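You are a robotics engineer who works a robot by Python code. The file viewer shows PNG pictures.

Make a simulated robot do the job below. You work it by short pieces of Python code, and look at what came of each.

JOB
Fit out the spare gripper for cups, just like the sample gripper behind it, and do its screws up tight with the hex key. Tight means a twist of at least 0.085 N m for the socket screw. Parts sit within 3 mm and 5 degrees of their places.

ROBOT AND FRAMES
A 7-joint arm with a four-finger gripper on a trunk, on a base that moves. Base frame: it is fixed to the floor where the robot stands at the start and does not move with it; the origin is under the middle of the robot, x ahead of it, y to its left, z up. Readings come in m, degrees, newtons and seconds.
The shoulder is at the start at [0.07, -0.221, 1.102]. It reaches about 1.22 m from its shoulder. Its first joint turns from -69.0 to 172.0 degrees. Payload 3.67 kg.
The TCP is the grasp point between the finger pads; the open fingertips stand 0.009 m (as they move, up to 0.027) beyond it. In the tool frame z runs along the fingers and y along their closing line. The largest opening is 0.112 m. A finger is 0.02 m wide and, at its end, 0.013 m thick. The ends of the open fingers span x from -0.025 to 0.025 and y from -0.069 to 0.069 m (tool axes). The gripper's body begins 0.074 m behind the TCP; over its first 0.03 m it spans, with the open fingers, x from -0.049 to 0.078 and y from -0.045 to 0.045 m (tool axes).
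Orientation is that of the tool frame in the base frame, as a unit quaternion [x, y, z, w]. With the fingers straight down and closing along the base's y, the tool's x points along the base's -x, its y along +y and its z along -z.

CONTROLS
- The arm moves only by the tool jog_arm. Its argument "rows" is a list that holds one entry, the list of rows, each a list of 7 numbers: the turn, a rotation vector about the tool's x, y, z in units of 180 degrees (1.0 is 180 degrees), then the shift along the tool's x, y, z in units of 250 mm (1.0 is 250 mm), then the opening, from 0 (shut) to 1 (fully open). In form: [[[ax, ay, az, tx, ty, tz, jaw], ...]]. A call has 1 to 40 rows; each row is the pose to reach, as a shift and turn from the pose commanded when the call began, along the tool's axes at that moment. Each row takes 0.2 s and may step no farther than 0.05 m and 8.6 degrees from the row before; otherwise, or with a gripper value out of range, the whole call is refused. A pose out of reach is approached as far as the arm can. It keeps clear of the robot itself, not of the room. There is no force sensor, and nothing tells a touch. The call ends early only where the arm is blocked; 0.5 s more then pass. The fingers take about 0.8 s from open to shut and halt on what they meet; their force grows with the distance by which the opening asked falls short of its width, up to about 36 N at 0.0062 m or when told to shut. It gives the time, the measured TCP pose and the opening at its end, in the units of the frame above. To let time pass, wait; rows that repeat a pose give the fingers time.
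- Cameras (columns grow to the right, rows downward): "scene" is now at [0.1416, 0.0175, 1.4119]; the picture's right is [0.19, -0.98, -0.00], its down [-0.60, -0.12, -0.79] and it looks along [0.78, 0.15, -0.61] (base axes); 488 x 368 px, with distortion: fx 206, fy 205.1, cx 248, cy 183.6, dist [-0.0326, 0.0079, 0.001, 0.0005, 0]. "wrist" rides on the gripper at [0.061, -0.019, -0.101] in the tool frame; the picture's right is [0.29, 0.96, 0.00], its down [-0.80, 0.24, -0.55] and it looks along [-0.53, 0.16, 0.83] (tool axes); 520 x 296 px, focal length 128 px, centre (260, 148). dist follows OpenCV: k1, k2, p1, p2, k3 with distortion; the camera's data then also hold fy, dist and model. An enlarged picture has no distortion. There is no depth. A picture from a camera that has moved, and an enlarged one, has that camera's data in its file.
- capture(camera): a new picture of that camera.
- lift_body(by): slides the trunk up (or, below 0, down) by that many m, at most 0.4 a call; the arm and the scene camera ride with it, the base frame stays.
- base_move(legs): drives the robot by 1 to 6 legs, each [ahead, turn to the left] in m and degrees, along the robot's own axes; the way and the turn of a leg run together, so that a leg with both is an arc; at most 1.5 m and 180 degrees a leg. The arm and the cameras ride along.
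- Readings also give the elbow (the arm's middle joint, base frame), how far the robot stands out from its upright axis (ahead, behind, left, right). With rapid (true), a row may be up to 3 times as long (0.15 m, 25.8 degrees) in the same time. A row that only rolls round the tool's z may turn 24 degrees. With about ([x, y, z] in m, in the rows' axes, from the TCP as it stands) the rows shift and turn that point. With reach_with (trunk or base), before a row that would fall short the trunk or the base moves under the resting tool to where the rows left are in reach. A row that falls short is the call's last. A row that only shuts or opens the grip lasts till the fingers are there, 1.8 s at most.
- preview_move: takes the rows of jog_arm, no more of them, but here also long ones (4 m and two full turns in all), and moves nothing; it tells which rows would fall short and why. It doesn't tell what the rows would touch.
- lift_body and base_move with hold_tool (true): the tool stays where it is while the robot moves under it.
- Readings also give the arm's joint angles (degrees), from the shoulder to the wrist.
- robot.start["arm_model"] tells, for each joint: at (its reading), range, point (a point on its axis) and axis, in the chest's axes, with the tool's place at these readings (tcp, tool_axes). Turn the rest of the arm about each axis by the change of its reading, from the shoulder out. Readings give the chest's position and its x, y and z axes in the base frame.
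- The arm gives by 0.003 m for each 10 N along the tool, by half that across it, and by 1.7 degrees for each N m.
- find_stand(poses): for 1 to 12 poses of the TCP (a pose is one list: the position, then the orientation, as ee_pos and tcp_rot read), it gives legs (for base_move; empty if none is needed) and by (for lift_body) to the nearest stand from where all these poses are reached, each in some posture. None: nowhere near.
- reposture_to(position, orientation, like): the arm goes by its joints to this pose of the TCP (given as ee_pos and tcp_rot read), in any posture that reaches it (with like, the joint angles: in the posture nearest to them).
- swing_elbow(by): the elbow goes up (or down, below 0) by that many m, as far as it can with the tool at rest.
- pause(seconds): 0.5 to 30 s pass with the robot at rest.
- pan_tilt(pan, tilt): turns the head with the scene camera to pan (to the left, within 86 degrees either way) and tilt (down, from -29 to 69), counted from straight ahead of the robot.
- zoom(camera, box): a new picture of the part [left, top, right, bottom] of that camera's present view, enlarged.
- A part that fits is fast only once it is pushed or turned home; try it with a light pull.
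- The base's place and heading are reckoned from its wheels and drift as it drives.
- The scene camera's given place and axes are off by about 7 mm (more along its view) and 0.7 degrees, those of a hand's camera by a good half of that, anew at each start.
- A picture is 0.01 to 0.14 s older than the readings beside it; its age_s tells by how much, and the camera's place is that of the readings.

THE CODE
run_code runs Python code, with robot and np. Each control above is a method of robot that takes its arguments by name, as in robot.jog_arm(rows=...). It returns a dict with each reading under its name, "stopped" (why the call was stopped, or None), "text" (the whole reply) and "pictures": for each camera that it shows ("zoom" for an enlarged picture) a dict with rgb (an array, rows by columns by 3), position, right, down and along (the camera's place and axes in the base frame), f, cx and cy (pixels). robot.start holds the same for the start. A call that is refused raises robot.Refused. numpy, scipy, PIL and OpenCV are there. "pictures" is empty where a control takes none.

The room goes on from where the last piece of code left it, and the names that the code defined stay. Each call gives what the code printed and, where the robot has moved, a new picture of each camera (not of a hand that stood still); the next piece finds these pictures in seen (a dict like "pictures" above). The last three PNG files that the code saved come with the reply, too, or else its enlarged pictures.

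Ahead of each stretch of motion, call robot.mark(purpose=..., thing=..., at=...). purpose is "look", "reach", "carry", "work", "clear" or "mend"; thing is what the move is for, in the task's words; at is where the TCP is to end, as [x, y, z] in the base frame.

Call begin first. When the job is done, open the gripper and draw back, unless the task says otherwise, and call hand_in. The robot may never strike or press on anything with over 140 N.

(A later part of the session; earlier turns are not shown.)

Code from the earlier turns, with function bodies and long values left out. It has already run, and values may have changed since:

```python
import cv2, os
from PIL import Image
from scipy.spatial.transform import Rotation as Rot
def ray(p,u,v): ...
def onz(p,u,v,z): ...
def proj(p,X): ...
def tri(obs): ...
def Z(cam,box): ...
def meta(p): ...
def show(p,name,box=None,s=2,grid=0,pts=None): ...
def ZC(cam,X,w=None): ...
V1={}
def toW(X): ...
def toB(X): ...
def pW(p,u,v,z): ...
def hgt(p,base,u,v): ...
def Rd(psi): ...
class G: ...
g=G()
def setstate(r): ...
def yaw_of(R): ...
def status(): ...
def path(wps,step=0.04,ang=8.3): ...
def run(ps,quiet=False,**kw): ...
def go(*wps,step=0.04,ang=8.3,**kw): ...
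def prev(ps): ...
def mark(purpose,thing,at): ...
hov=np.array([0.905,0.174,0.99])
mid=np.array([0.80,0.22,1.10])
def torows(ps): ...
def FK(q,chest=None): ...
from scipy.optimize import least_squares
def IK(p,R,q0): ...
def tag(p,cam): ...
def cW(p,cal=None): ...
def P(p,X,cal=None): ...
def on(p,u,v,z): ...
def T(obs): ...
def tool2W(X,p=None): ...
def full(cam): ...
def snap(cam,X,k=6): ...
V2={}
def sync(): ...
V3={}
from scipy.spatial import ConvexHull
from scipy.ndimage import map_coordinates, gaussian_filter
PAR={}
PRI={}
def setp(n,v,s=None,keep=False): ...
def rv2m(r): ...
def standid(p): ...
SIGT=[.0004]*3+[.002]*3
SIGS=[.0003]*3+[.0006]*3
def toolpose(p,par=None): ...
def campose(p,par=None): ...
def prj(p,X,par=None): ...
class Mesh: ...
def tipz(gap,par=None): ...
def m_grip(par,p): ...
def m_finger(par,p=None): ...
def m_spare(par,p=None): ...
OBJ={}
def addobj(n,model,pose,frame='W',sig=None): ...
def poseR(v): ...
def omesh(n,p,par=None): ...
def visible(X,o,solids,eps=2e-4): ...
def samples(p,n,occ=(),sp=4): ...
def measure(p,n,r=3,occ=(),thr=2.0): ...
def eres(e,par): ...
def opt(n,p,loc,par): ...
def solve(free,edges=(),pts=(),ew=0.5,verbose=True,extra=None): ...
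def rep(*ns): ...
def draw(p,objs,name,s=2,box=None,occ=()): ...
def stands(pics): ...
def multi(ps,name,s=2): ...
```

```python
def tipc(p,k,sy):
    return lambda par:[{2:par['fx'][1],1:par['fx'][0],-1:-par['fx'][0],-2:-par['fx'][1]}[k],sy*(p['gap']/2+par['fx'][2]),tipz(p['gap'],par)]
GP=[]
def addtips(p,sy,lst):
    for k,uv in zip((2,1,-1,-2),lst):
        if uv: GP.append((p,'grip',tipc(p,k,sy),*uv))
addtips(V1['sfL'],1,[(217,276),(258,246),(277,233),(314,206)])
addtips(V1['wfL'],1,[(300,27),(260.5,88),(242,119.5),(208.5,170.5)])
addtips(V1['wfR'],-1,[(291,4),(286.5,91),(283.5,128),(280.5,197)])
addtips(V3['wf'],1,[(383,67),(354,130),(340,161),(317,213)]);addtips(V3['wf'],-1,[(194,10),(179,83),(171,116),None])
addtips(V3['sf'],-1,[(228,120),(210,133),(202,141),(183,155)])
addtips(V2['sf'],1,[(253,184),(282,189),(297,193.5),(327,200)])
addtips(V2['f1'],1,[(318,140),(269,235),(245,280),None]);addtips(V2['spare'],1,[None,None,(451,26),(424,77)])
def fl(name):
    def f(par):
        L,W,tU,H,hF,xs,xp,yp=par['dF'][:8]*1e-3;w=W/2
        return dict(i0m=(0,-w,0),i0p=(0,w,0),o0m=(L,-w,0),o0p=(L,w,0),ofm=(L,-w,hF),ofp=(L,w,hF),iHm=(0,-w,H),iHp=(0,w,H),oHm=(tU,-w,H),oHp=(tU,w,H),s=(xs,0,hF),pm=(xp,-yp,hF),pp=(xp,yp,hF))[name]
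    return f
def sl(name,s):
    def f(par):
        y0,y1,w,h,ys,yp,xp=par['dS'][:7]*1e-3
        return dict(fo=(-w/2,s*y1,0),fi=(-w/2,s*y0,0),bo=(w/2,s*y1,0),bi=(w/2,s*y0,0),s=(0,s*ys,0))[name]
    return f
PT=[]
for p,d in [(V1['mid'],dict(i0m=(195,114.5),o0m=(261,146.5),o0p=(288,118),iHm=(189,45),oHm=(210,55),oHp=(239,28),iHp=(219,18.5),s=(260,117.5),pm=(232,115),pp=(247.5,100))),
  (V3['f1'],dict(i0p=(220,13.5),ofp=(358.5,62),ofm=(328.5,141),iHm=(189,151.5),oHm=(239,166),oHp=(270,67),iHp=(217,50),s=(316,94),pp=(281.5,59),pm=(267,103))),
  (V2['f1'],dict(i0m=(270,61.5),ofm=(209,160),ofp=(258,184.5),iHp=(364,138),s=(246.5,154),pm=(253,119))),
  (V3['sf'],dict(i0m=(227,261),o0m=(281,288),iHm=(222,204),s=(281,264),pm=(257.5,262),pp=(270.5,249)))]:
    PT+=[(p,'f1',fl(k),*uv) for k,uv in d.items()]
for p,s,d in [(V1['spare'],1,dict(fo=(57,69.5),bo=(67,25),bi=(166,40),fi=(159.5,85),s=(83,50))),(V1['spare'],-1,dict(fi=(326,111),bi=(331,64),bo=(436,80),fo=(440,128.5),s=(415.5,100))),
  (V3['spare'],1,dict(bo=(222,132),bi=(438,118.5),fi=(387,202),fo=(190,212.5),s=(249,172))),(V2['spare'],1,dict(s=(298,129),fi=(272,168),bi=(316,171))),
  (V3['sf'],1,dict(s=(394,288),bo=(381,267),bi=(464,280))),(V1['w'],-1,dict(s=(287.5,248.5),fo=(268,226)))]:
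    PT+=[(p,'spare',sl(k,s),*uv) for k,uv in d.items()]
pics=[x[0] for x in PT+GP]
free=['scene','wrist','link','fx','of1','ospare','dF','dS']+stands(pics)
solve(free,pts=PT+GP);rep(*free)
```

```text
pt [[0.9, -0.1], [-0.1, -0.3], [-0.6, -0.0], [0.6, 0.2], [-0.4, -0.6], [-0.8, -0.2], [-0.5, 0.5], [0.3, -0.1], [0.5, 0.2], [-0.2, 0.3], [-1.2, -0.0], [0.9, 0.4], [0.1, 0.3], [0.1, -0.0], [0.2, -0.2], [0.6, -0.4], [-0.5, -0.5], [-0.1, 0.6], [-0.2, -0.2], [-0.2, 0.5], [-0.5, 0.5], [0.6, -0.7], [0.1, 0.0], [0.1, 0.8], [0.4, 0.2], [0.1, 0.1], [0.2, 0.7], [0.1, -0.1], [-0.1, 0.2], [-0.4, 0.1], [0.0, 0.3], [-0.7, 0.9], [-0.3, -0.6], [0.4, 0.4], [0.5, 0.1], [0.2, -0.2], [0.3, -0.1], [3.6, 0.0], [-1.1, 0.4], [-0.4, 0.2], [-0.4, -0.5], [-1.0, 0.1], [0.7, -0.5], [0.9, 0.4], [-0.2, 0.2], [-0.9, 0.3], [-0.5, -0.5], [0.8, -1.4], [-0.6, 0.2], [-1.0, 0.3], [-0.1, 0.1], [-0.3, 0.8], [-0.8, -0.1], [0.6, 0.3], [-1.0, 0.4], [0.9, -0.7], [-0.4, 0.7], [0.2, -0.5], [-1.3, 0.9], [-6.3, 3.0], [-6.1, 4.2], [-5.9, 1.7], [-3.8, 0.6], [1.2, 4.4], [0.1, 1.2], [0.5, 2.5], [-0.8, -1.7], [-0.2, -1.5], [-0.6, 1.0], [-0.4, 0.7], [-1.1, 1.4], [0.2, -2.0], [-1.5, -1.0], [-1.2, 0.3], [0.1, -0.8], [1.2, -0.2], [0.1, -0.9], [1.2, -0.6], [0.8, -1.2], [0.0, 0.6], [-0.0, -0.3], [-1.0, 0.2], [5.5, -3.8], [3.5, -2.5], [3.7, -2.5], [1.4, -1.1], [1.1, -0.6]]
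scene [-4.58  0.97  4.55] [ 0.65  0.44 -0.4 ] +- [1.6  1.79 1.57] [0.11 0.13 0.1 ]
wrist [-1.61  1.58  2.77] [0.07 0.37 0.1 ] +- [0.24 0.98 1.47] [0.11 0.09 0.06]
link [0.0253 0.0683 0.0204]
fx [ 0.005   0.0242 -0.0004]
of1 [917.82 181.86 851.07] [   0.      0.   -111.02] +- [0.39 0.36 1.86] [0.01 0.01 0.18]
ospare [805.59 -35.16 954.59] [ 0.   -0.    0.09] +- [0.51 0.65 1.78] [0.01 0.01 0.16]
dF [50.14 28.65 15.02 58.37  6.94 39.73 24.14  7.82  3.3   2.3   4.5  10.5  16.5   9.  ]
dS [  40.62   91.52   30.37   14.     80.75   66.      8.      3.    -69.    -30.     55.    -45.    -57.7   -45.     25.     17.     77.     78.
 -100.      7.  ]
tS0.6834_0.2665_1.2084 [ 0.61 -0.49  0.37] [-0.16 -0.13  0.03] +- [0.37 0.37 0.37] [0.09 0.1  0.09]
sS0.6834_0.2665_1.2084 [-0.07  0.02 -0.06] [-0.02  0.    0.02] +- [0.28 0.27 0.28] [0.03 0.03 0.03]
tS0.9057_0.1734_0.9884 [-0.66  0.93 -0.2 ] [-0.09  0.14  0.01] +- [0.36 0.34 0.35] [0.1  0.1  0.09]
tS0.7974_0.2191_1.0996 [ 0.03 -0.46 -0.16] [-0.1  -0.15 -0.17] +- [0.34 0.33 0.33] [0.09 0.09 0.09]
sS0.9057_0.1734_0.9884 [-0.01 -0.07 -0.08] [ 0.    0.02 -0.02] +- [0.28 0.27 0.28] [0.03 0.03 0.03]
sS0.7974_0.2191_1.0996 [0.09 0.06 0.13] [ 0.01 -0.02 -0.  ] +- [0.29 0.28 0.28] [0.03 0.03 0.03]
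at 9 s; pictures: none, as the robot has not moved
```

```python
def tipc(p,k,sy):
    setp('g'+standid(p),[0,0],[.001,.003],True)
    return lambda par:[{2:par['fx'][1],1:par['fx'][0],-1:-par['fx'][0],-2:-par['fx'][1]}[k],sy*(p['gap']/2+par['fx'][2]+par['g'+standid(p)][0]),tipz(p['gap'],par)+par['g'+standid(p)][1]]
GP=[]
addtips(V1['sfL'],1,[(217,276),(258,246),(277,233),(314,206)])
addtips(V1['wfL'],1,[(300,27),(260.5,88),(242,119.5),(208.5,170.5)])
addtips(V1['wfR'],-1,[(291,4),(286.5,91),(283.5,128),(280.5,197)])
addtips(V3['wf'],1,[(383,67),(354,130),(340,161),(317,213)]);addtips(V3['wf'],-1,[(194,10),(179,83),(171,116),None])
addtips(V3['sf'],-1,[(228,120),(210,133),(202,141),(183,155)])
addtips(V2['sf'],1,[(253,184),(282,189),(297,193.5),(327,200)])
addtips(V2['f1'],1,[(318,140),(269,235),(245,280),None]);addtips(V2['spare'],1,[None,None,(451,26),(424,77)])
gs=list(dict.fromkeys('g'+standid(x[0]) for x in GP))
free=['scene','wrist','link','fx','of1','ospare','dF','dS']+stands(pics)+gs
solve(free,pts=PT+GP);rep(*free)
for p in (V1['wfL'],V2['f1'],V3['wf']): print(p['gap'],tipz(p['gap'])+PAR['g'+standid(p)][1])
def m_grip(par,p):
    m=Mesh();h=p['gap']/2+par['fx'][2];t=tipz(p['gap'],par);a,b=0.005,0.025
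    for sx in (1,-1):
        for sy in (1,-1):
            x0,x1=sorted((sx*a,sx*b))
            m.hull([(x,sy*y,z) for x in (x0,x1) for y,z in ((h-.0005,t+.001),(h+.011,t+.001),(h+.014,t-.005),(h+.014,t-.04),(h-.0005,t-.04))])
            m.hull([(x,sy*(h+.010+.009*np.cos(k)),t-.047+.009*np.sin(k)) for x in (x0-.001,x1+.001) for k in np.arange(8)*np.pi/4])
            m.hull([(x,sy*(y+d),z) for x in (x0,x1) for y,z in ((h+.010,t-.05),(.028,-.078)) for d in (-.009,.008)])
    m.box(-.03,.027,-.045,.045,-.2,-.079,edges=False);m.box(-.05,-.03,-.02,.02,-.13,-.08,edges=False)
    return m
addobj('grip',m_grip,np.zeros(6),'G',1e-6)
draw(V3['f1'],['f1'],'a.png');draw(V2['spare'],['spare'],'b.png');draw(V1['spare'],['spare'],'c.png')
```

```text
pt [[0.5, -0.3], [-0.4, 0.0], [-0.1, 0.1], [0.2, 0.1], [-0.7, -0.5], [-0.4, -0.3], [-0.2, 0.3], [0.3, 0.1], [0.2, 0.2], [-0.1, 0.2], [-0.6, 0.4], [0.9, 0.1], [0.3, 0.2], [0.5, -0.1], [0.4, -0.5], [0.4, -0.4], [-0.6, -0.2], [0.0, 0.6], [-0.1, -0.0], [0.1, 0.6], [-0.3, 0.1], [0.5, -1.0], [0.5, -0.1], [-0.1, 0.5], [0.6, -0.0], [0.3, -0.2], [-0.0, 0.3], [-0.0, 0.0], [-0.3, -0.1], [-0.3, 0.0], [-0.0, 0.1], [-0.4, 0.7], [-0.7, -0.6], [0.3, -0.0], [0.9, -0.1], [0.3, -0.0], [0.1, -0.3], [3.1, 0.3], [-1.4, 0.2], [-0.2, 0.1], [-0.2, -0.0], [-0.8, 0.3], [0.4, -0.1], [-0.1, 0.1], [-0.1, -0.3], [-0.1, 0.3], [-0.6, -0.4], [0.2, -0.4], [-0.8, 0.9], [-1.1, 0.8], [-0.1, -0.1], [-0.2, 0.3], [-0.4, -0.4], [0.9, 0.3], [-1.0, 0.4], [-0.1, -0.3], [-0.4, 0.8], [0.5, -0.4], [-0.1, 0.7], [-2.2, 1.7], [-1.9, 2.7], [-1.4, -0.2], [0.7, -1.6], [-0.8, 3.9], [-1.1, 0.2], [-0.3, 1.0], [-1.0, -3.5], [0.9, -1.8], [0.8, 0.7], [1.2, -0.0], [0.8, 0.6], [1.6, -1.1], [0.3, -0.3], [0.7, 0.6], [0.8, -0.5], [1.3, 0.3], [-0.1, -0.3], [0.3, 0.4], [-0.1, -1.7], [-0.2, 0.4], [0.0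, -0.4], [-0.2, 0.3], [1.8, -2.7], [-0.2, -0.3], [0.3, -0.3], [-0.9, 0.3], [-1.0, 1.3]]
scene [ 0.02  3.4  -2.89] [ 0.84  0.17 -0.57] +- [1.84 2.11 1.96] [0.11 0.14 0.1 ]
wrist [-1.64  0.95 -2.05] [-0.15  0.13  0.33] +- [0.25 1.26 1.94] [0.11 0.09 0.06]
link [0.0276 0.0575 0.0187]
fx [0.0052 0.0252 0.0007]
of1 [919.09 181.92 848.54] [   0.     -0.   -111.19] +- [0.43 0.36 2.4 ] [0.01 0.01 0.18]
ospare [804.14 -38.5  954.77] [-0.   -0.    0.27] +- [0.52 0.81 2.28] [0.01 0.01 0.16]
dF [51.21 29.46 15.42 58.8   6.97 40.54 24.59  8.    3.3   2.3   4.5  10.5  16.5   9.  ]
dS [  40.79   92.36   31.04   14.     81.5    66.      8.      3.    -69.    -30.     55.    -45.    -57.7   -45.     25.     17.     77.     78.
 -100.      7.  ]
tS0.6834_0.2665_1.2084 [0.61 0.   0.61] [-0.02 -0.13  0.13] +- [0.37 0.38 0.37] [0.09 0.1  0.09]
sS0.6834_0.2665_1.2084 [-0.11 -0.06 -0.18] [-0.02  0.01  0.01] +- [0.28 0.27 0.28] [0.03 0.03 0.03]
tS0.9057_0.1734_0.9884 [-0.52  0.19 -0.51] [ 0.05  0.06 -0.03] +- [0.36 0.34 0.35] [0.1  0.1  0.09]
tS0.7974_0.2191_1.0996 [-0.07 -0.19 -0.09] [-0.05 -0.14 -0.05] +- [0.34 0.33 0.34] [0.09 0.09 0.09]
sS0.9057_0.1734_0.9884 [-0.05 -0.11 -0.17] [-0.02  0.03 -0.02] +- [0.28 0.27 0.28] [0.03 0.03 0.03]
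sS0.7974_0.2191_1.0996 [0.16 0.17 0.35] [ 0.03 -0.05  0.01] +- [0.29 0.28 0.28] [0.03 0.03 0.03]
gS0.6834_0.2665_1.2084 [0.0022 0.0033]
gS0.9057_0.1734_0.9884 [-0.0002 -0.0004]
gS0.7974_0.2191_1.0996 [-0.0013 -0.0016]
0.112 0.017077215001035838
0.0801 0.02185396440362954
0.0496 0.02682865637138832
at 9 s; pictures: a.png, b.png, c.png
```

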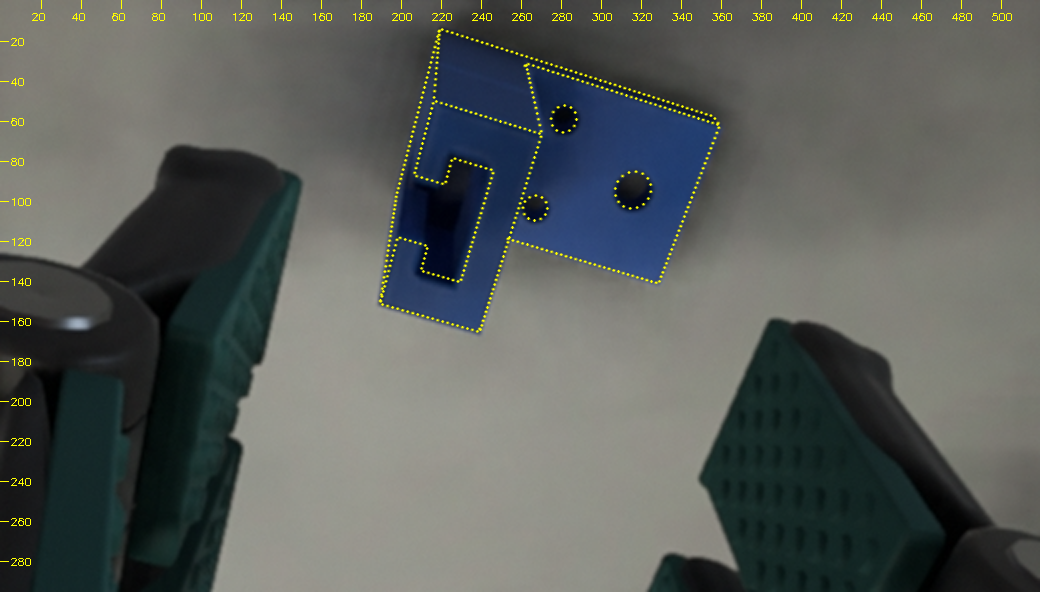

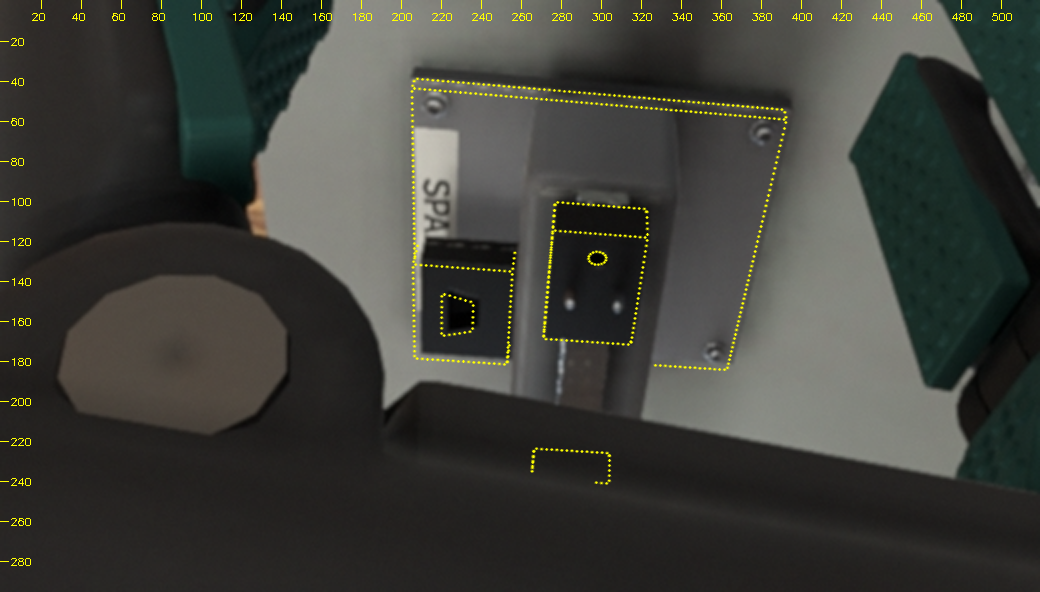

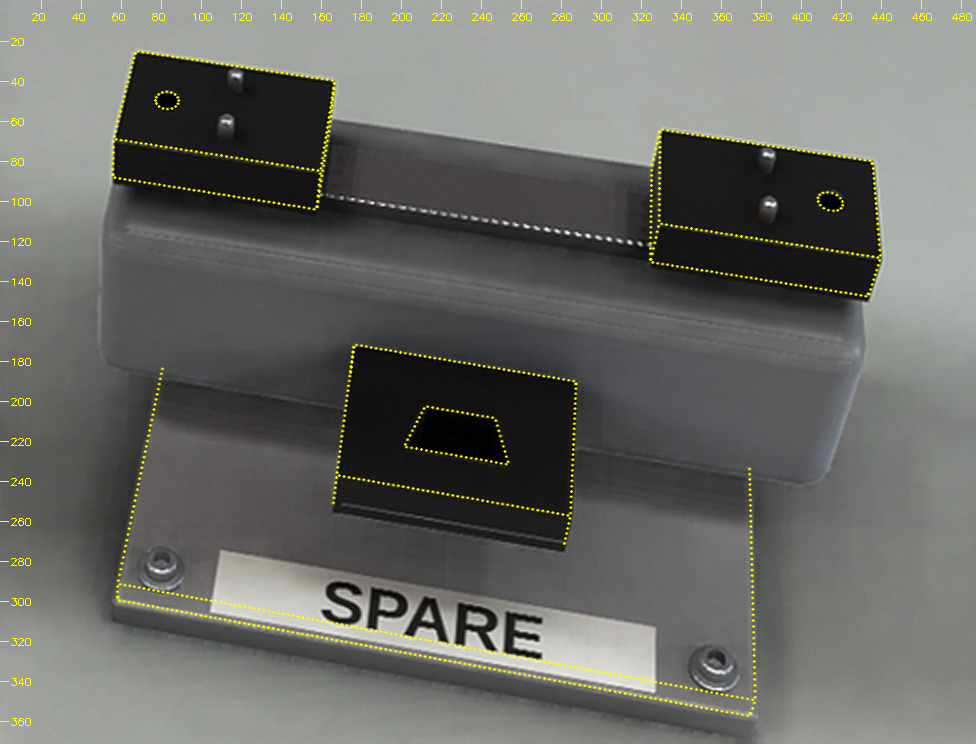

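```python
def raw(p):
    q=dict(p);q.update(position=p['o'],right=p['Rc'][:,0],down=p['Rc'][:,1],along=p['Rc'][:,2]);return q
def inT(X,p): return p['tR'].inv().apply(X-p['tp'])
for a,b in zip([(217,276),(258,246),(277,233),(314,206)],[(300,27),(260.5,88),(242,119.5),(208.5,170.5)]):
    X,e=tri([(raw(V1['sfL']),*a),(raw(V1['wfL']),*b)]);print(inT(X,V1['sfL']),e, inT(T([(V1['sfL'],*a),(V1['wfL'],*b)])[0],V1['sfL']))
for p in (V1['wfL'],V1['wfR'],V2['f1'],V3['wf']):
    print(p['f'],p['cx'],p['cy'],inT(p['o'],p),p['tR'].inv().apply(p['Rc'][:,2]))
def hitT(p,u,v,ax,val,rawc=False):
    o,d=ray(raw(p) if rawc else cW(p),u,v);t,M=toolpose(p);o=(o-t)@M;d=d@M;return o+d*(val-o[ax])/d[ax]
for p,l in [(V1['wfL'],[(300,27),(260.5,88),(242,119.5),(208.5,170.5)]),(V1['wfR'],[(291,4),(286.5,91),(283.5,128),(280.5,197)])]:
    print([hitT(p,*uv,2,0.009,True) for uv in l])
for p,l in [(V3['wf'],[(383,67),(354,130),(340,161),(317,213)]),(V3['wf'],[(194,10),(179,83),(171,116)])]:
    print([hitT(p,*uv,2,0.026,True) for uv in l])
```

```text
[0.0276 0.0556 0.014 ] [0.001, 0.001] [0.0251 0.0588 0.0163]
[0.0089 0.0548 0.0134] [0.0014, 0.0014] [0.0059 0.0579 0.0154]
[-0.0027  0.0566  0.0151] [0.0012, 0.0012] [-0.0059  0.0596  0.0169]
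[-0.0231  0.0568  0.0156] [0.0012, 0.0012] [-0.0262  0.0591  0.0164]
509.8 46.4 94.4 [ 0.0633 -0.0192 -0.0993] [-0.5302  0.16    0.8326]
509.8 507.6 209.6 [ 0.0633 -0.0192 -0.0993] [-0.5302  0.16    0.8326]
765.3 46.9 296.6 [ 0.0603 -0.0187 -0.1005] [-0.5316  0.1586  0.832 ]
509.8 258.4 193.2 [ 0.0603 -0.0187 -0.1013] [-0.5291  0.1597  0.8334]
[array([0.0303, 0.0529, 0.009 ]), array([0.0126, 0.0526, 0.009 ]), array([0.0024, 0.053 , 0.009 ]), array([-0.0162,  0.0526,  0.009 ])]
[array([ 0.0303, -0.0541,  0.009 ]), array([ 0.0115, -0.054 ,  0.009 ]), array([ 0.0022, -0.0541,  0.009 ]), array([-0.0172, -0.0538,  0.009 ])]
[array([0.0264, 0.0254, 0.026 ]), array([0.0075, 0.0252, 0.026 ]), array([-0.0028,  0.0252,  0.026 ]), array([-0.0221,  0.0253,  0.026 ])]
[array([ 0.0263, -0.0245,  0.026 ]), array([ 0.007 , -0.0242,  0.026 ]), array([-0.0029, -0.0243,  0.026 ])]
at 9 s; pictures: none, as the robot has not moved
```

```python
c=robot.capture(camera='wrist');print(c.keys());print(c['text']);print(meta(c['pictures']['wrist']));print(g.r['ee_pos'],g.r['tcp_rot'],meta(g.r['pictures']['wrist']) if g.r['pictures'] else None)
w0=robot.start['pictures']['wrist'];Rs=Rot.from_quat(robot.start['tcp_rot'])
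print(Rs.inv().apply(w0['position']-np.array(robot.start['ee_pos'])),Rs.inv().apply(np.array([w0['right'],w0['down'],w0['along']])))
print(V3['wf']['o'],full('wrist')['o'],toW(seen['wrist']['position']))
print(robot.preview_move(rows=[[[0,0,0,0,0,0,g.cj]]]).keys())
```

```text
dict_keys(['stopped', 'text', 'taken', 'pictures'])
taken
{'position': array([0.8775, 0.4442, 1.0894]), 'right': array([ 0.2144, -0.9767, -0.0047]), 'down': array([-0.8108, -0.1808,  0.5567]), 'along': array([-0.5446, -0.1156, -0.8308]), 'f': 127.5, 'cx': 260.0, 'cy': 148.0, 'age_s': 0.023}
[0.8154, 0.4306, 0.9884] [0.999, -0.038, -0.003, -0.002] None
[ 0.0633 -0.0193 -0.1022] [[ 0.2908  0.9568  0.0004]
 [-0.7975  0.2426 -0.5524]
 [-0.5286  0.1604  0.8336]]
[0.969  0.1682 1.0894] [0.969  0.1682 1.0894] [0.969  0.1682 1.0894]
dict_keys(['stopped', 'text', 'every row is in reach', 'pictures'])
at 9 s; pictures: scene, wrist
```

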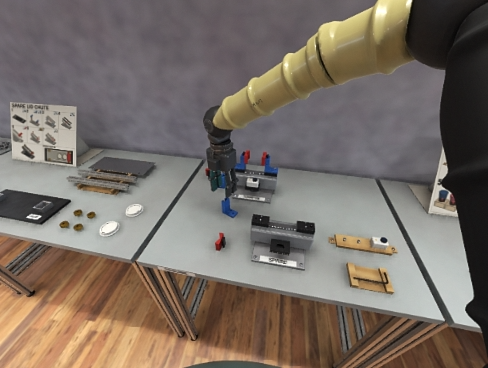

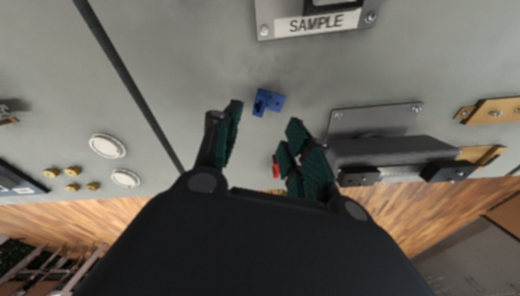

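```python
al=np.array([-0.5299,0.1597,0.8329]);al/=np.linalg.norm(al);ri=np.array([al[1],-al[0],0]);ri/=np.linalg.norm(ri)
MR=np.c_[ri,np.cross(al,ri),al];MP=np.array([0.061,-0.0187,-0.101])
def tool_from(w):
    M=w['Rc']@MR.T;return w['o']-M@MP,Rot.from_matrix(M)
T1,T2,T3=[tool_from(w) for w in (V1['wfL'],V2['f1'],V3['wf'])]
for (t,R),w in zip((T1,T2,T3),(V1['wfL'],V2['f1'],V3['wf'])): print(t,w['tp'],(R*w['tR'].inv()).as_rotvec(degrees=True))
def pred(Ta,ref,tgt):
    dp=ref[1].inv().apply(tgt[0]-ref[0]);dR=ref[1].inv()*tgt[1];return Ta[0]+Ta[1].apply(dp),Ta[1]*dR
a=pred(T1,(V1['wfL']['tp'],V1['wfL']['tR']),(mid,Rd(-100)));print((T2[0]-a[0])*1e3,(T2[1]*a[1].inv()).as_rotvec(degrees=True))
a=pred(T2,(V2['f1']['tp'],V2['f1']['tR']),(hov,Rd(-201)));print((T3[0]-a[0])*1e3,(T3[1]*a[1].inv()).as_rotvec(degrees=True))
print(FK(g.r['joint angles'])[0])
for V,Tt in zip((V1,V2,V3),(T1,T2,T3)):
    for p in V.values(): p['tp'],p['tR']=Tt
def addtips_all():
    global GP
    GP=[]
    addtips(V1['sfL'],1,[(217,276),(258,246),(277,233),(314,206)])
    addtips(V1['wfL'],1,[(300,27),(260.5,88),(242,119.5),(208.5,170.5)])
    addtips(V1['wfR'],-1,[(291,4),(286.5,91),(283.5,128),(280.5,197)])
    addtips(V3['wf'],1,[(383,67),(354,130),(340,161),(317,213)]);addtips(V3['wf'],-1,[(194,10),(179,83),(171,116),None])
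    addtips(V3['sf'],-1,[(228,120),(210,133),(202,141),(183,155)])
    addtips(V2['sf'],1,[(253,184),(282,189),(297,193.5),(327,200)])
    addtips(V2['f1'],1,[(318,140),(269,235),(245,280),None]);addtips(V2['spare'],1,[None,None,(451,26),(424,77)])
addtips_all()
gs=list(dict.fromkeys('g'+standid(x[0]) for x in GP))
for n in gs: setp(n,[0,0],[.0002,.0005])
free=['scene','wrist','link','fx','of1','ospare','dF','dS']+stands(pics)+gs
solve(free,pts=PT+GP);rep(*free)
for p in (V1['wfL'],V2['f1'],V3['wf']): print(p['gap'],tipz(p['gap'])+PAR['g'+standid(p)][1])
```

```text
[0.6811 0.2661 1.2067] [0.6834 0.2665 1.2084] [ 0.0294 -0.0182 -0.0176]
[0.7971 0.2183 1.0992] [0.7974 0.2191 1.0996] [-0.1012  0.0814 -0.0231]
[0.9051 0.1736 0.9886] [0.9057 0.1734 0.9884] [-0.0422 -0.0478 -0.0295]
[-0.6322 -1.2843  0.8696] [-0.1086 -0.1558  0.0513]
[ 0.5266  0.6536 -0.8892] [ 0.3877  0.1207 -0.3635]
[0.906  0.172  0.9875]
pt [[0.6, -0.3], [-0.3, 0.1], [-0.1, -0.0], [0.2, 0.3], [-0.7, -0.3], [-0.4, -0.3], [-0.2, 0.3], [0.4, -0.0], [0.3, 0.2], [-0.0, 0.1], [-0.6, 0.3], [0.9, 0.1], [0.2, 0.2], [0.4, -0.1], [0.3, -0.4], [0.4, -0.2], [-0.6, -0.1], [0.0, 0.5], [-0.1, -0.0], [0.1, 0.4], [-0.3, -0.0], [0.4, -1.1], [0.3, -0.1], [-0.2, 0.7], [0.5, -0.1], [0.2, -0.3], [0.1, 0.2], [0.1, 0.0], [-0.2, -0.1], [-0.2, -0.1], [0.1, -0.1], [-0.4, 0.5], [-0.6, -0.4], [0.3, 0.0], [0.7, -0.1], [0.2, 0.1], [0.1, -0.2], [3.2, 0.3], [-1.3, 0.2], [-0.3, -0.0], [-0.4, -0.1], [-0.9, 0.2], [0.4, -0.1], [0.1, 0.3], [-0.0, -0.3], [-0.2, 0.2], [-0.7, -0.5], [0.3, -0.4], [-0.7, 0.9], [-1.1, 0.9], [-0.0, -0.1], [-0.2, 0.3], [-0.5, -0.4], [0.8, 0.2], [-1.0, 0.3], [0.2, -0.2], [-0.4, 0.7], [0.4, -0.6], [-0.5, 0.3], [0.4, -1.2], [-0.6, 2.0], [-0.9, 0.1], [0.4, -0.0], [0.1, 0.2], [-0.3, -0.6], [0.5, 1.4], [-0.3, -1.4], [-0.5,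 -0.6], [-0.2, 0.8], [0.5, -0.2], [0.4, -0.3], [0.3, 0.3], [-0.6, -0.1], [-0.0, 0.4], [0.2, -0.4], [0.9, 0.4], [-0.3, -0.2], [0.4, 0.4], [0.5, -1.3], [0.0, 0.6], [0.1, -0.2], [-0.5, 0.4], [0.5, -0.2], [-0.3, 0.1], [0.6, -0.6], [-0.6, 0.2], [-0.3, 0.2]]
scene [-0.8  -0.33 -4.61] [ 0.5   0.28 -0.46] +- [1.74 1.84 1.75] [0.11 0.13 0.1 ]
wrist [-1.31  1.19 -1.92] [-0.23  0.05  0.35] +- [0.25 1.01 1.58] [0.11 0.09 0.05]
link [0.028  0.0551 0.0158]
fx [0.0051 0.0249 0.0005]
of1 [918.8  181.69 848.01] [   0.    -0.  -111.3] +- [0.42 0.36 1.93] [0.01 0.01 0.18]
ospare [803.7  -38.96 954.99] [ 0.   -0.    0.17] +- [0.51 0.75 1.83] [0.01 0.01 0.16]
dF [51.33 29.53 15.47 59.12  7.05 40.65 24.65  8.02  3.3   2.3   4.5  10.5  16.5   9.  ]
dS [  41.     92.63   31.02   14.     81.76   66.      8.      3.    -69.    -30.     55.    -45.    -57.7   -45.     25.     17.     77.     78.
 -100.      7.  ]
tS0.6811_0.2661_1.2067 [ 0.4  -0.25  0.11] [-0.07 -0.07  0.07] +- [0.37 0.37 0.37] [0.09 0.1  0.09]
sS0.6811_0.2661_1.2067 [-0.08  0.03  0.02] [ 0.   -0.    0.01] +- [0.28 0.27 0.28] [0.03 0.03 0.03]
tS0.9051_0.1736_0.9886 [-0.2  -0.01 -0.35] [ 0.02  0.02 -0.03] +- [0.36 0.34 0.35] [0.1  0.1  0.09]
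tS0.7971_0.2183_1.0992 [-0.19  0.26  0.22] [ 0.02 -0.05 -0.03] +- [0.34 0.33 0.34] [0.09 0.09 0.09]
sS0.9051_0.1736_0.9886 [-0.01 -0.01 -0.09] [-0.01  0.01 -0.  ] +- [0.28 0.27 0.28] [0.03 0.03 0.03]
sS0.7971_0.2183_1.0992 [ 0.08 -0.02  0.08] [ 0.   -0.02 -0.01] +- [0.29 0.28 0.28] [0.03 0.03 0.03]
gS0.6811_0.2661_1.2067 [ 0. -0.]
gS0.9051_0.1736_0.9886 [0.0001 0.    ]
gS0.7971_0.2183_1.0992 [-0.0001  0.    ]
0.112 0.010532433635972338
0.0801 0.022365375158361414
0.0496 0.027252369071967732
at 9 s; pictures: none, as the robot has not moved
```

```python
def setstate(r):
    g.r=r;g.gap=r['finger_gap'];g.ee=toW(np.array(r['ee_pos']))
    w=tag(robot.capture(camera='wrist')['pictures']['wrist'],'wrist');g.p,g.R=tool_from(w)
setstate(g.r)
def ss(name):
    def f(par):
        sx0,sx1,sw,sz,tx0,tx1,tw0,tw1,px,py,pz,ph=par['dS'][8:]*1e-3
        return dict(sfl=(sx0,sw/2,sz),sfr=(sx0,-sw/2,sz),sbl=(sx1,sw/2,sz),sbr=(sx1,-sw/2,sz),t0l=(tx0,tw0/2,sz),t0r=(tx0,-tw0/2,sz),t1l=(tx1,tw1/2,sz),t1r=(tx1,-tw1/2,sz),
           pfl=(-px,py,pz),pfr=(-px,-py,pz),pbl=(px,py,pz),pflt=(-px,py,pz+ph),pblt=(px,py,pz+ph))[name]
    return f
for p,d in [(V1['spare'],dict(sbl=(177,172),sbr=(288,190),sfr=(285,257),sfl=(168,238),t1l=(213,203),t1r=(248,209),t0r=(254.5,232),t0l=(202.5,223.5),pfl=(55,310),pfr=(376,366),pflt=(56,301))),
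   (V2['spare'],dict(sfl=(210.5,129),sfr=(210,176),t0l=(223,143),t0r=(223,165),t1l=(239.5,147.5),t1r=(238,163),pfl=(206.5,33),pbl=(394,47.5)))]:
    PT+=[(p,'spare',ss(k),*uv) for k,uv in d.items()]
PRI['dS'][1][:]=5
solve(free,pts=PT+GP,verbose=False);rep('scene','wrist','of1','ospare','dS')
EO=[(V1['mid'],'f1'),(V2['f1'],'f1'),(V3['f1'],'f1'),(V3['sf'],'f1'),(V1['wfR'],'f1'),(V1['spare'],'spare'),(V2['spare'],'spare'),(V2['sspare'],'spare'),(V3['spare'],'spare'),(V1['w'],'spare'),(V3['sf'],'spare')]
import time;t0=time.time()
for r_ in (3,2):
    ED=[measure(p,n,r_) for p,n in EO];solve(free,ED,GP,verbose=False)
print(time.time()-t0);solve(['of1'],ED);rep(*free[:8])
draw(V3['f1'],['f1'],'a.png',3,[150,0,400,200]);draw(V3['spare'],['spare'],'b.png');draw(V1['spare'],['spare'],'c.png')
```

```text
scene [-1.53 -0.67 -4.23] [ 0.47  0.34 -0.46] +- [1.59 1.76 1.71] [0.1  0.12 0.09]
wrist [-1.3   1.11 -1.7 ] [-0.26  0.05  0.34] +- [0.24 1.01 1.57] [0.1  0.09 0.05]
of1 [918.69 181.62 848.13] [   0.     -0.   -111.29] +- [0.41 0.36 1.92] [0.01 0.01 0.18]
ospare [803.93 -38.9  954.91] [ 0.   -0.    0.34] +- [0.5  0.72 1.83] [0.01 0.01 0.13]
dS [  41.05   92.61   31.04   14.     81.75   66.      8.      3.    -67.12  -27.94   55.49  -48.05  -56.13  -43.28   25.19   17.36   78.88   79.69
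 -106.67    7.12]
35.863534927368164
edge med [('f1', 201, 0.13), ('f1', 206, 0.2), ('f1', 296, 0.18), ('f1', 160, 0.14), ('f1', 119, 0.25), ('spare', 623, 0.19), ('spare', 297, 0.36), ('spare', 563, 0.14), ('spare', 194, 0.35), ('spare', 251, 0.36), ('spare', 117, 0.16)]
scene [-1.8  -4.3  -3.23] [ 0.14  0.32 -0.57] +- [-0. -0. -0.] [ 0.  0. -0.]
wrist [-1.07  0.87 -1.17] [-0.31 -0.02  0.28] +- [-0.  0. -0.] [-0. -0.  0.]
link [0.028  0.0547 0.0161]
fx [0.0051 0.0248 0.0003]
of1 [917.9  181.45 847.48] [  -0.     -0.   -111.53] +- [0.03 0.02 0.04] [0.01 0.01 0.06]
ospare [804.01 -38.95 954.88] [ 0.   -0.    0.46] +- [ 0. -0.  0.] [ 0. -0.  0.]
dF [51.75 29.75 15.91 59.42  7.24 40.92 25.01  7.98  3.4   2.41  4.   10.14 17.98  7.87]
dS [  41.13   92.73   31.4    15.47   81.86   66.      8.      3.1   -67.71  -28.02   55.92  -47.58  -56.08  -43.63   25.42   16.47   79.11   78.84
 -108.      9.23]
at 9 s; pictures: a.png, b.png, c.png
```

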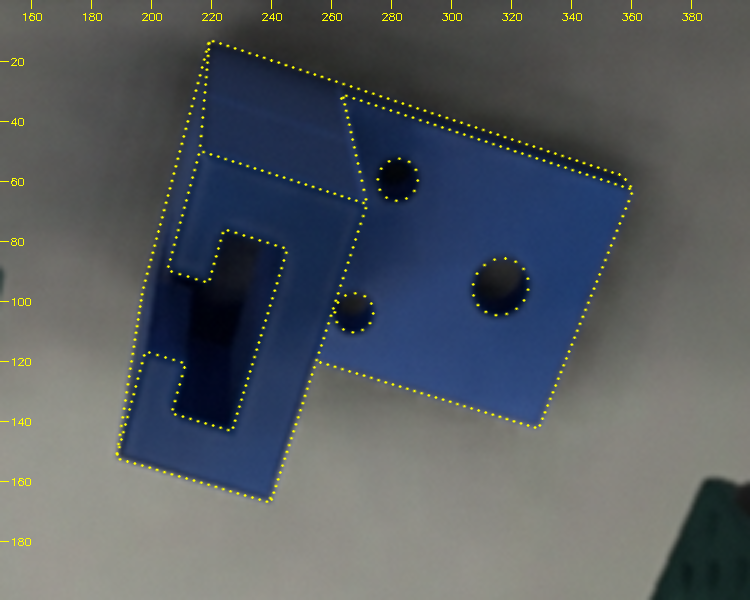

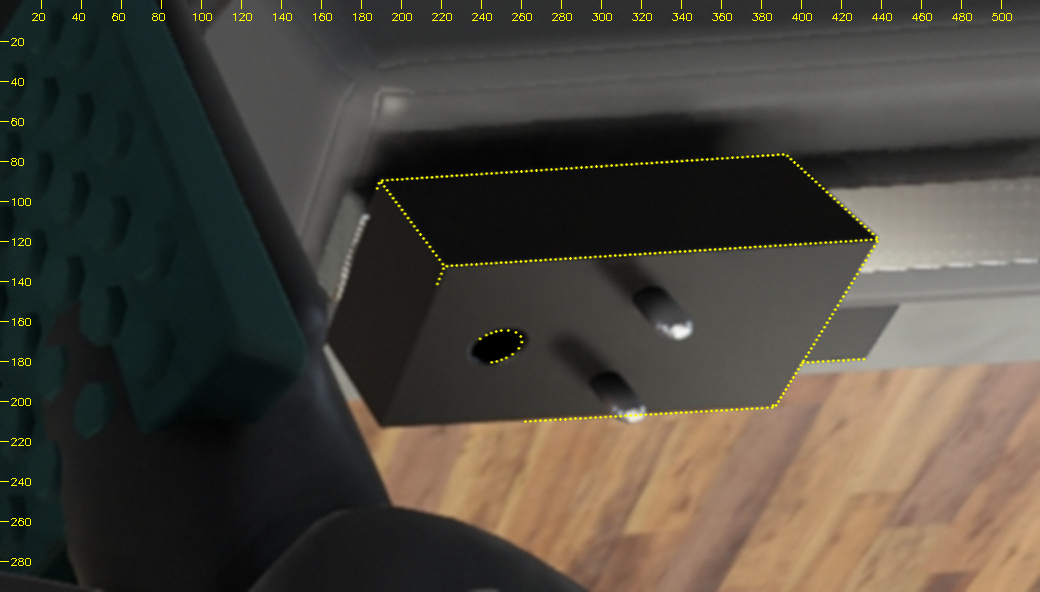

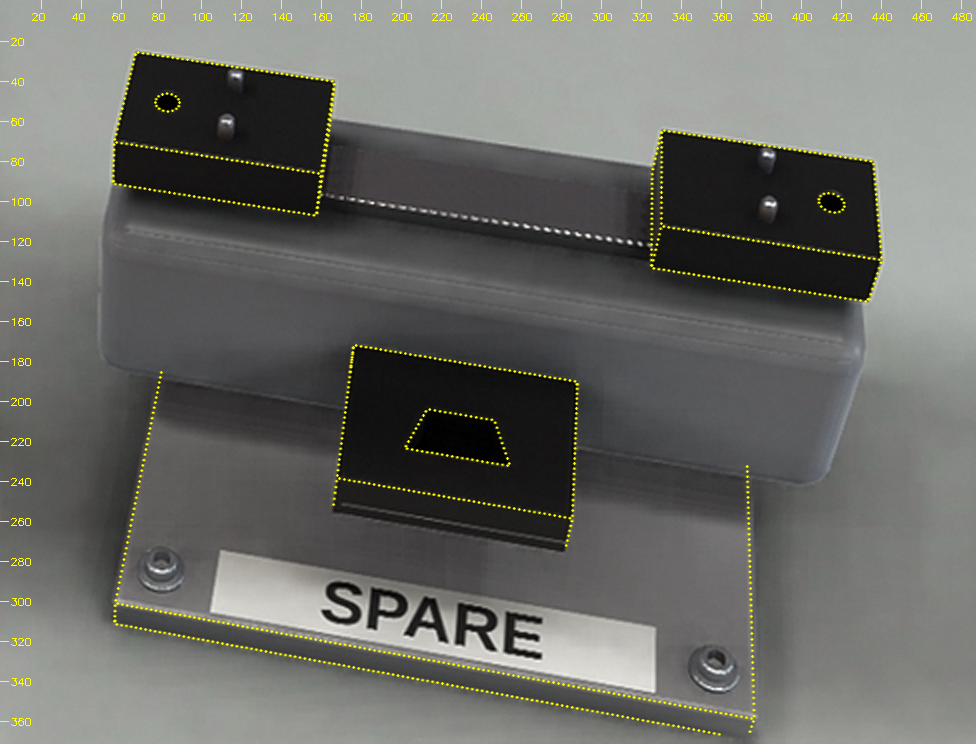

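```python
sync()
def oX(n,loc): v=PAR['o'+n];return poseR(v)@np.array(loc,float)+v[:3]
c=oX('f1',[0.008,0,0.0594]);psi=np.degrees(PAR['of1'][5])-90
gp=c+[0,0,-0.025+0.0275];print(gp,psi)
mark('reach','blue finger (right)',gp)
r=go((gp+[0,0,0.035],Rd(psi),0.042),(gp,Rd(psi),0.036,2),(gp,None,0.0))
V4={'w':snap('wrist',oX('f1',[0.02,0,0.03]),5),'s':snap('scene',oX('f1',[0.02,0,0.04]),6)}
draw(V4['w'],['f1'],'a.png');draw(V4['s'],['f1'],'b.png')
```

```text
[0.915  0.174  0.9094] -201.53264027020384
t 10.2 pW [0.9146 0.1739 0.9096] yaw 158.75 gap 0.016 err mm [-0.4 -0.1  0.2] deg [-0.18 -0.01  0.28] q [129.1, -6.3, 45.5, 92.3, 139.9, 52.1, 85.3] stop None
at 10 s; pictures: scene, wrist, a.png, b.png
```

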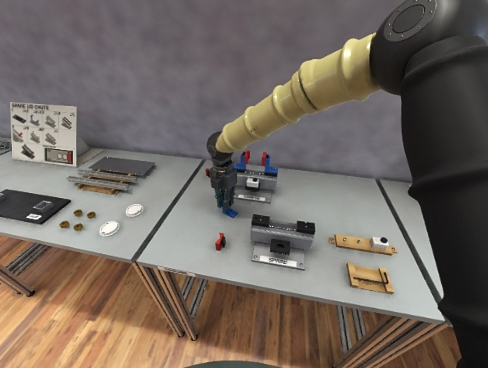

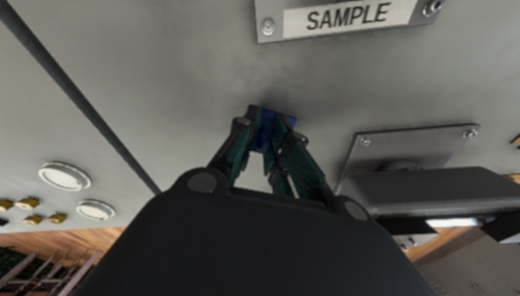

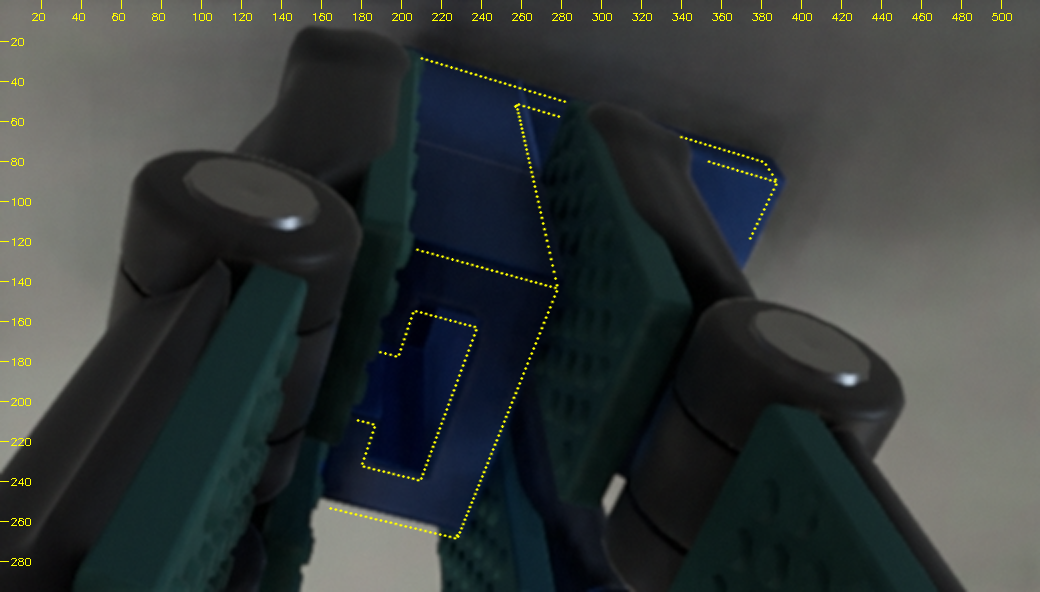

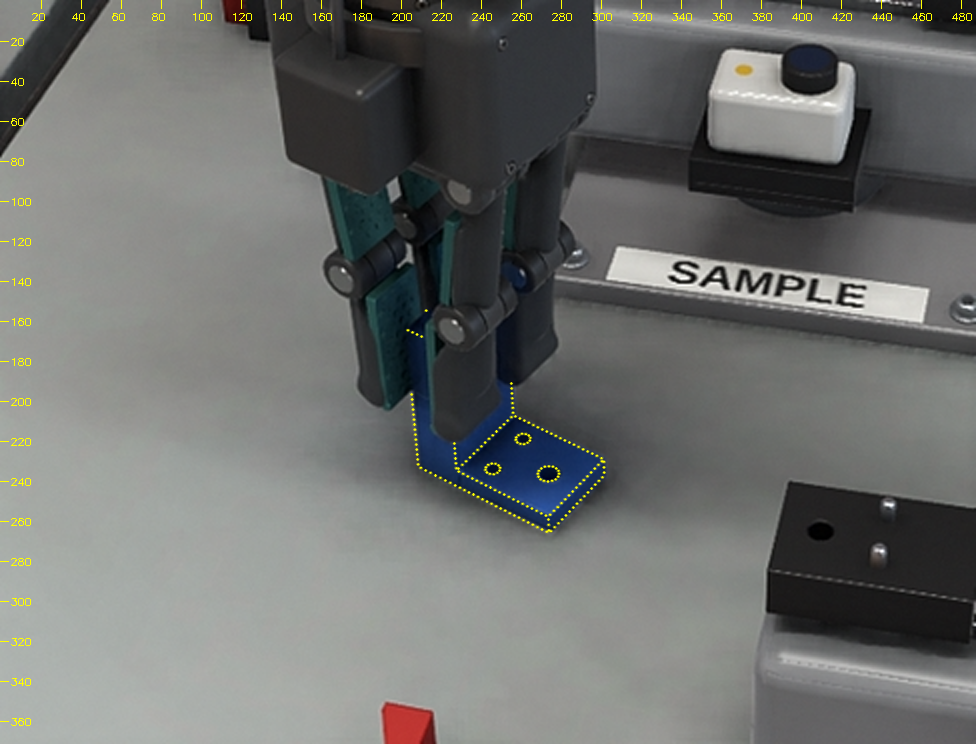

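```python
FL=np.diag([-1,1,-1.])
def to_hand(n,new,sig=(.002,.002,.002,.03,.03,.03)):
    v=PAR['o'+n];M=g.R.as_matrix()@FL;Rl=M.T@poseR(v);t=M.T@(v[:3]-g.p)
    yaw=np.arctan2(Rl[1,0],Rl[0,0]);rv=Rot.from_matrix(rv2m([0,0,-yaw])@Rl).as_rotvec()
    addobj(new,OBJ[n][0],[*t,rv[0],rv[1],yaw],'T',list(sig))
def tcp_for(n,X,Rw,loc=(0,0,0)):
    v=PAR['o'+n];Rl=poseR(v);M=Rw@Rl.T
    return np.array(X)-M@(v[:3]+Rl@np.array(loc,float)),Rot.from_matrix(M@FL)
def heldW(n,loc=(0,0,0),p=None):
    t,M=toolpose(p) if p else (g.p,g.R.as_matrix());v=PAR['o'+n];M=M@FL
    return t+M@(v[:3]+poseR(v)@np.array(loc,float)),M@poseR(v)
to_hand('f1','h1');rep('oh1')
sy=PAR['ospare'][5]
tgt=oX('spare',[0,-0.066,0]);Rw=rv2m([0,0,sy-np.pi/2])
p,R=tcp_for('h1',tgt,Rw,[0.025,0,0]);print(p,yaw_of(R))
mark('carry','blue finger (right)',p)
r=go((gp+[0,0,0.05],None),([0.895,0.135,p[2]+0.025],Rd(-196)),([p[0]+0.012,p[1]+0.03,p[2]+0.03],R),(p+[0,0,0.015],R,None,2))
V5={'w':snap('wrist',tgt+[0,0.01,0.025],5),'s':snap('scene',tgt+[0,0.02,0.01],6),'w2':snap('wrist',oX('spare',[0,0.066,0]),6)}
draw(V5['w'],['h1','spare'],'a.png');draw(V5['s'],['h1','spare'],'b.png');draw(V5['w2'],['h1','spare'],'c.png')
```

```text
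oh1 [ -0.26  -8.45 -62.07] [-0.08  0.17 89.72] +- [-0. -0. -0.] [-0.  0.  0.]
[ 0.8041 -0.0882  1.017 ] -179.26326488007695
t 13.3 pW [ 0.8066 -0.0888  1.0328] yaw -179.19 gap 0.0 err mm [ 2.5 -0.5  0.9] deg [-0.09 -0.17  0.07] q [146.2, 25.6, 44.4, 122.1, 130.3, 58.7, 63.5] stop None
at 13 s; pictures: scene, wrist, a.png, b.png, c.png
```

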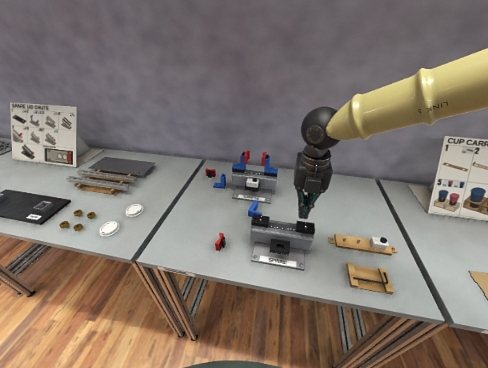

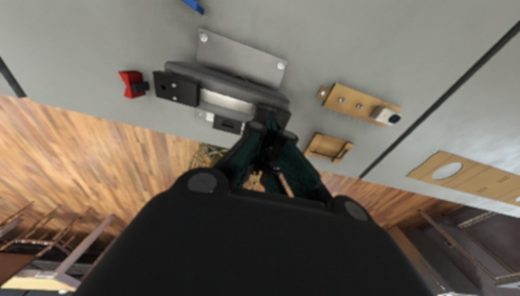

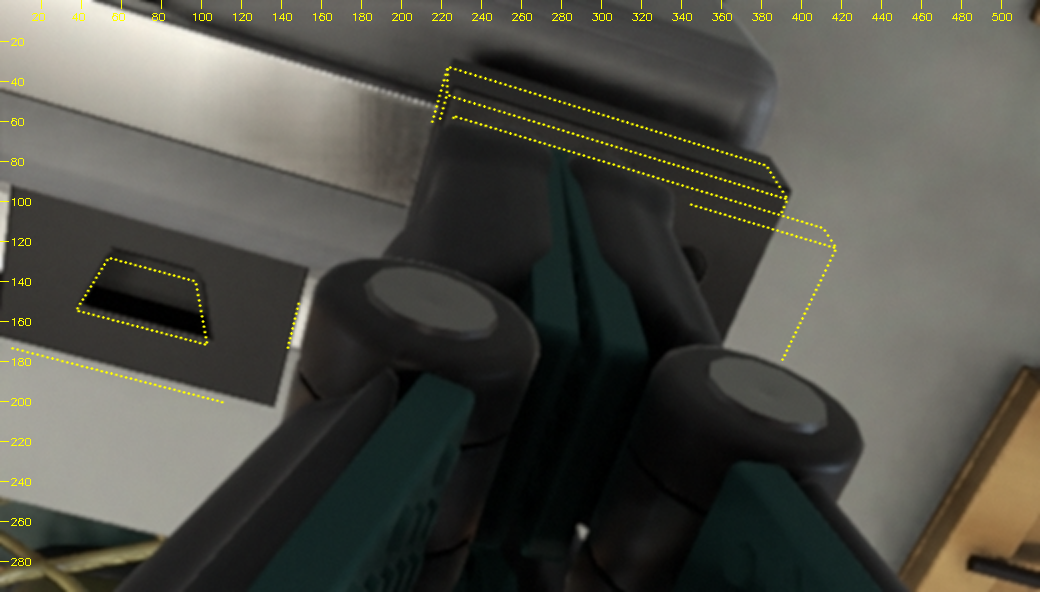

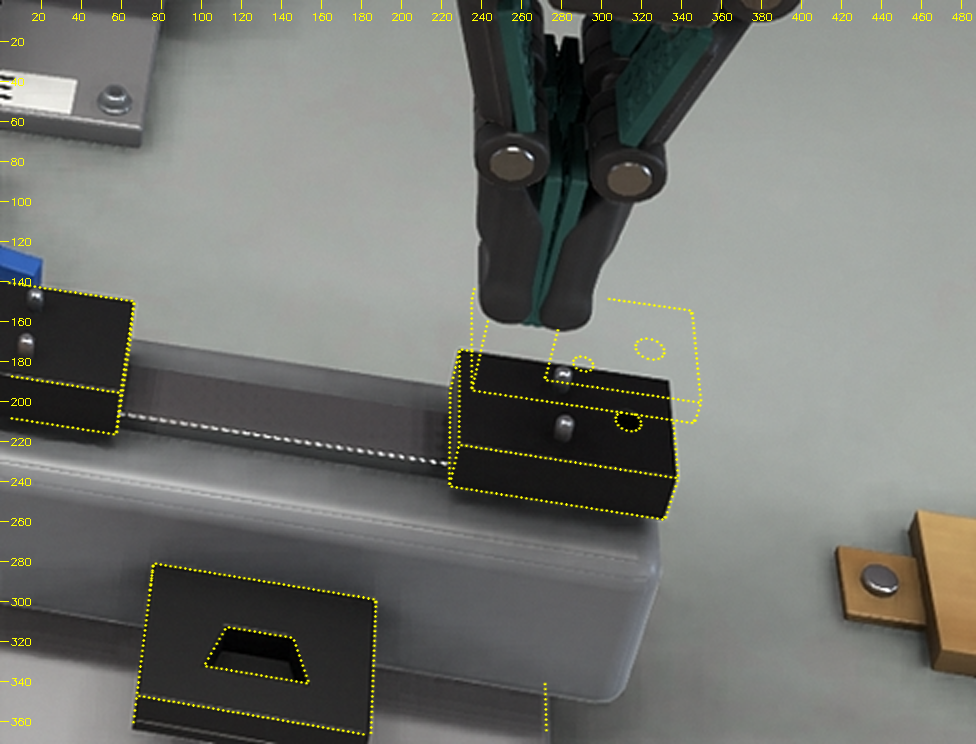

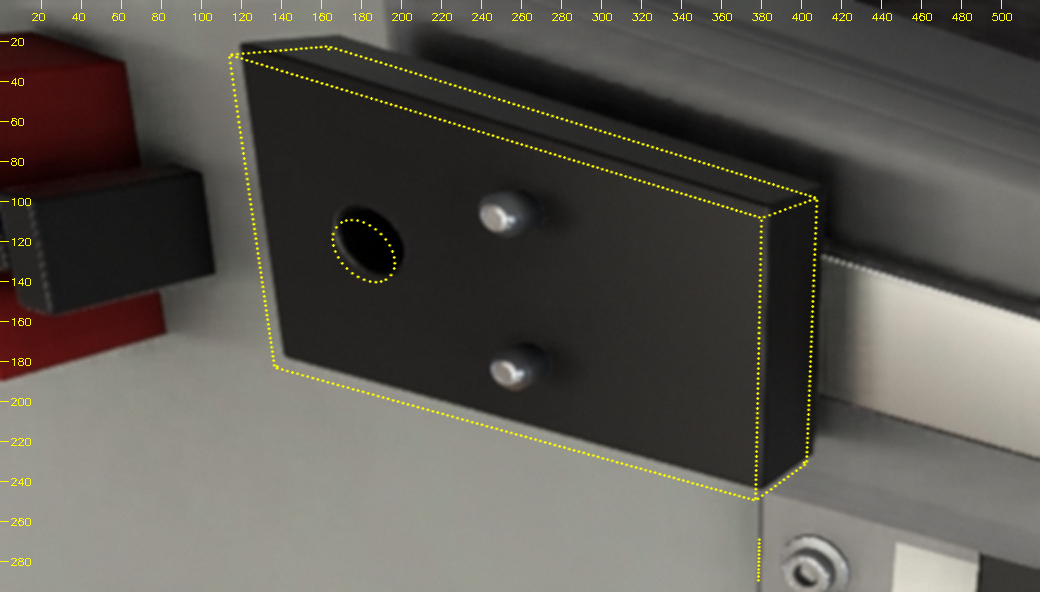

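```python
V5['sf']=tag(Z('scene',[215,175,296,236]),'scene');V5['wf']=tag(Z('wrist',[140,0,244,59]),'wrist')
show(V5['sf'],'a.png',grid=20);show(V5['wf'],'b.png',grid=20)
V5['tips']=snap('scene',tool2W([0,0,-0.01]),6);show(V5['tips'],'c.png',3,[150,50,400,330],20)
```

```text
Traceback (most recent call last):
  File "code27", line 4, in <module>
    V5['tips']=snap('scene',tool2W([0,0,-0.01]),6);show(V5['tips'],'c.png',3,[150,50,400,330],20)
                                                   ~~~~^^^^^^^^^^^^^^^^^^^^^^^^^^^^^^^^^^^^^^^^^^
  File "code4", line 36, in show
    l,t,r,b=box
    ^^^^^^^
TypeError: cannot unpack non-iterable int object
at 13 s; pictures: a.png, b.png
```

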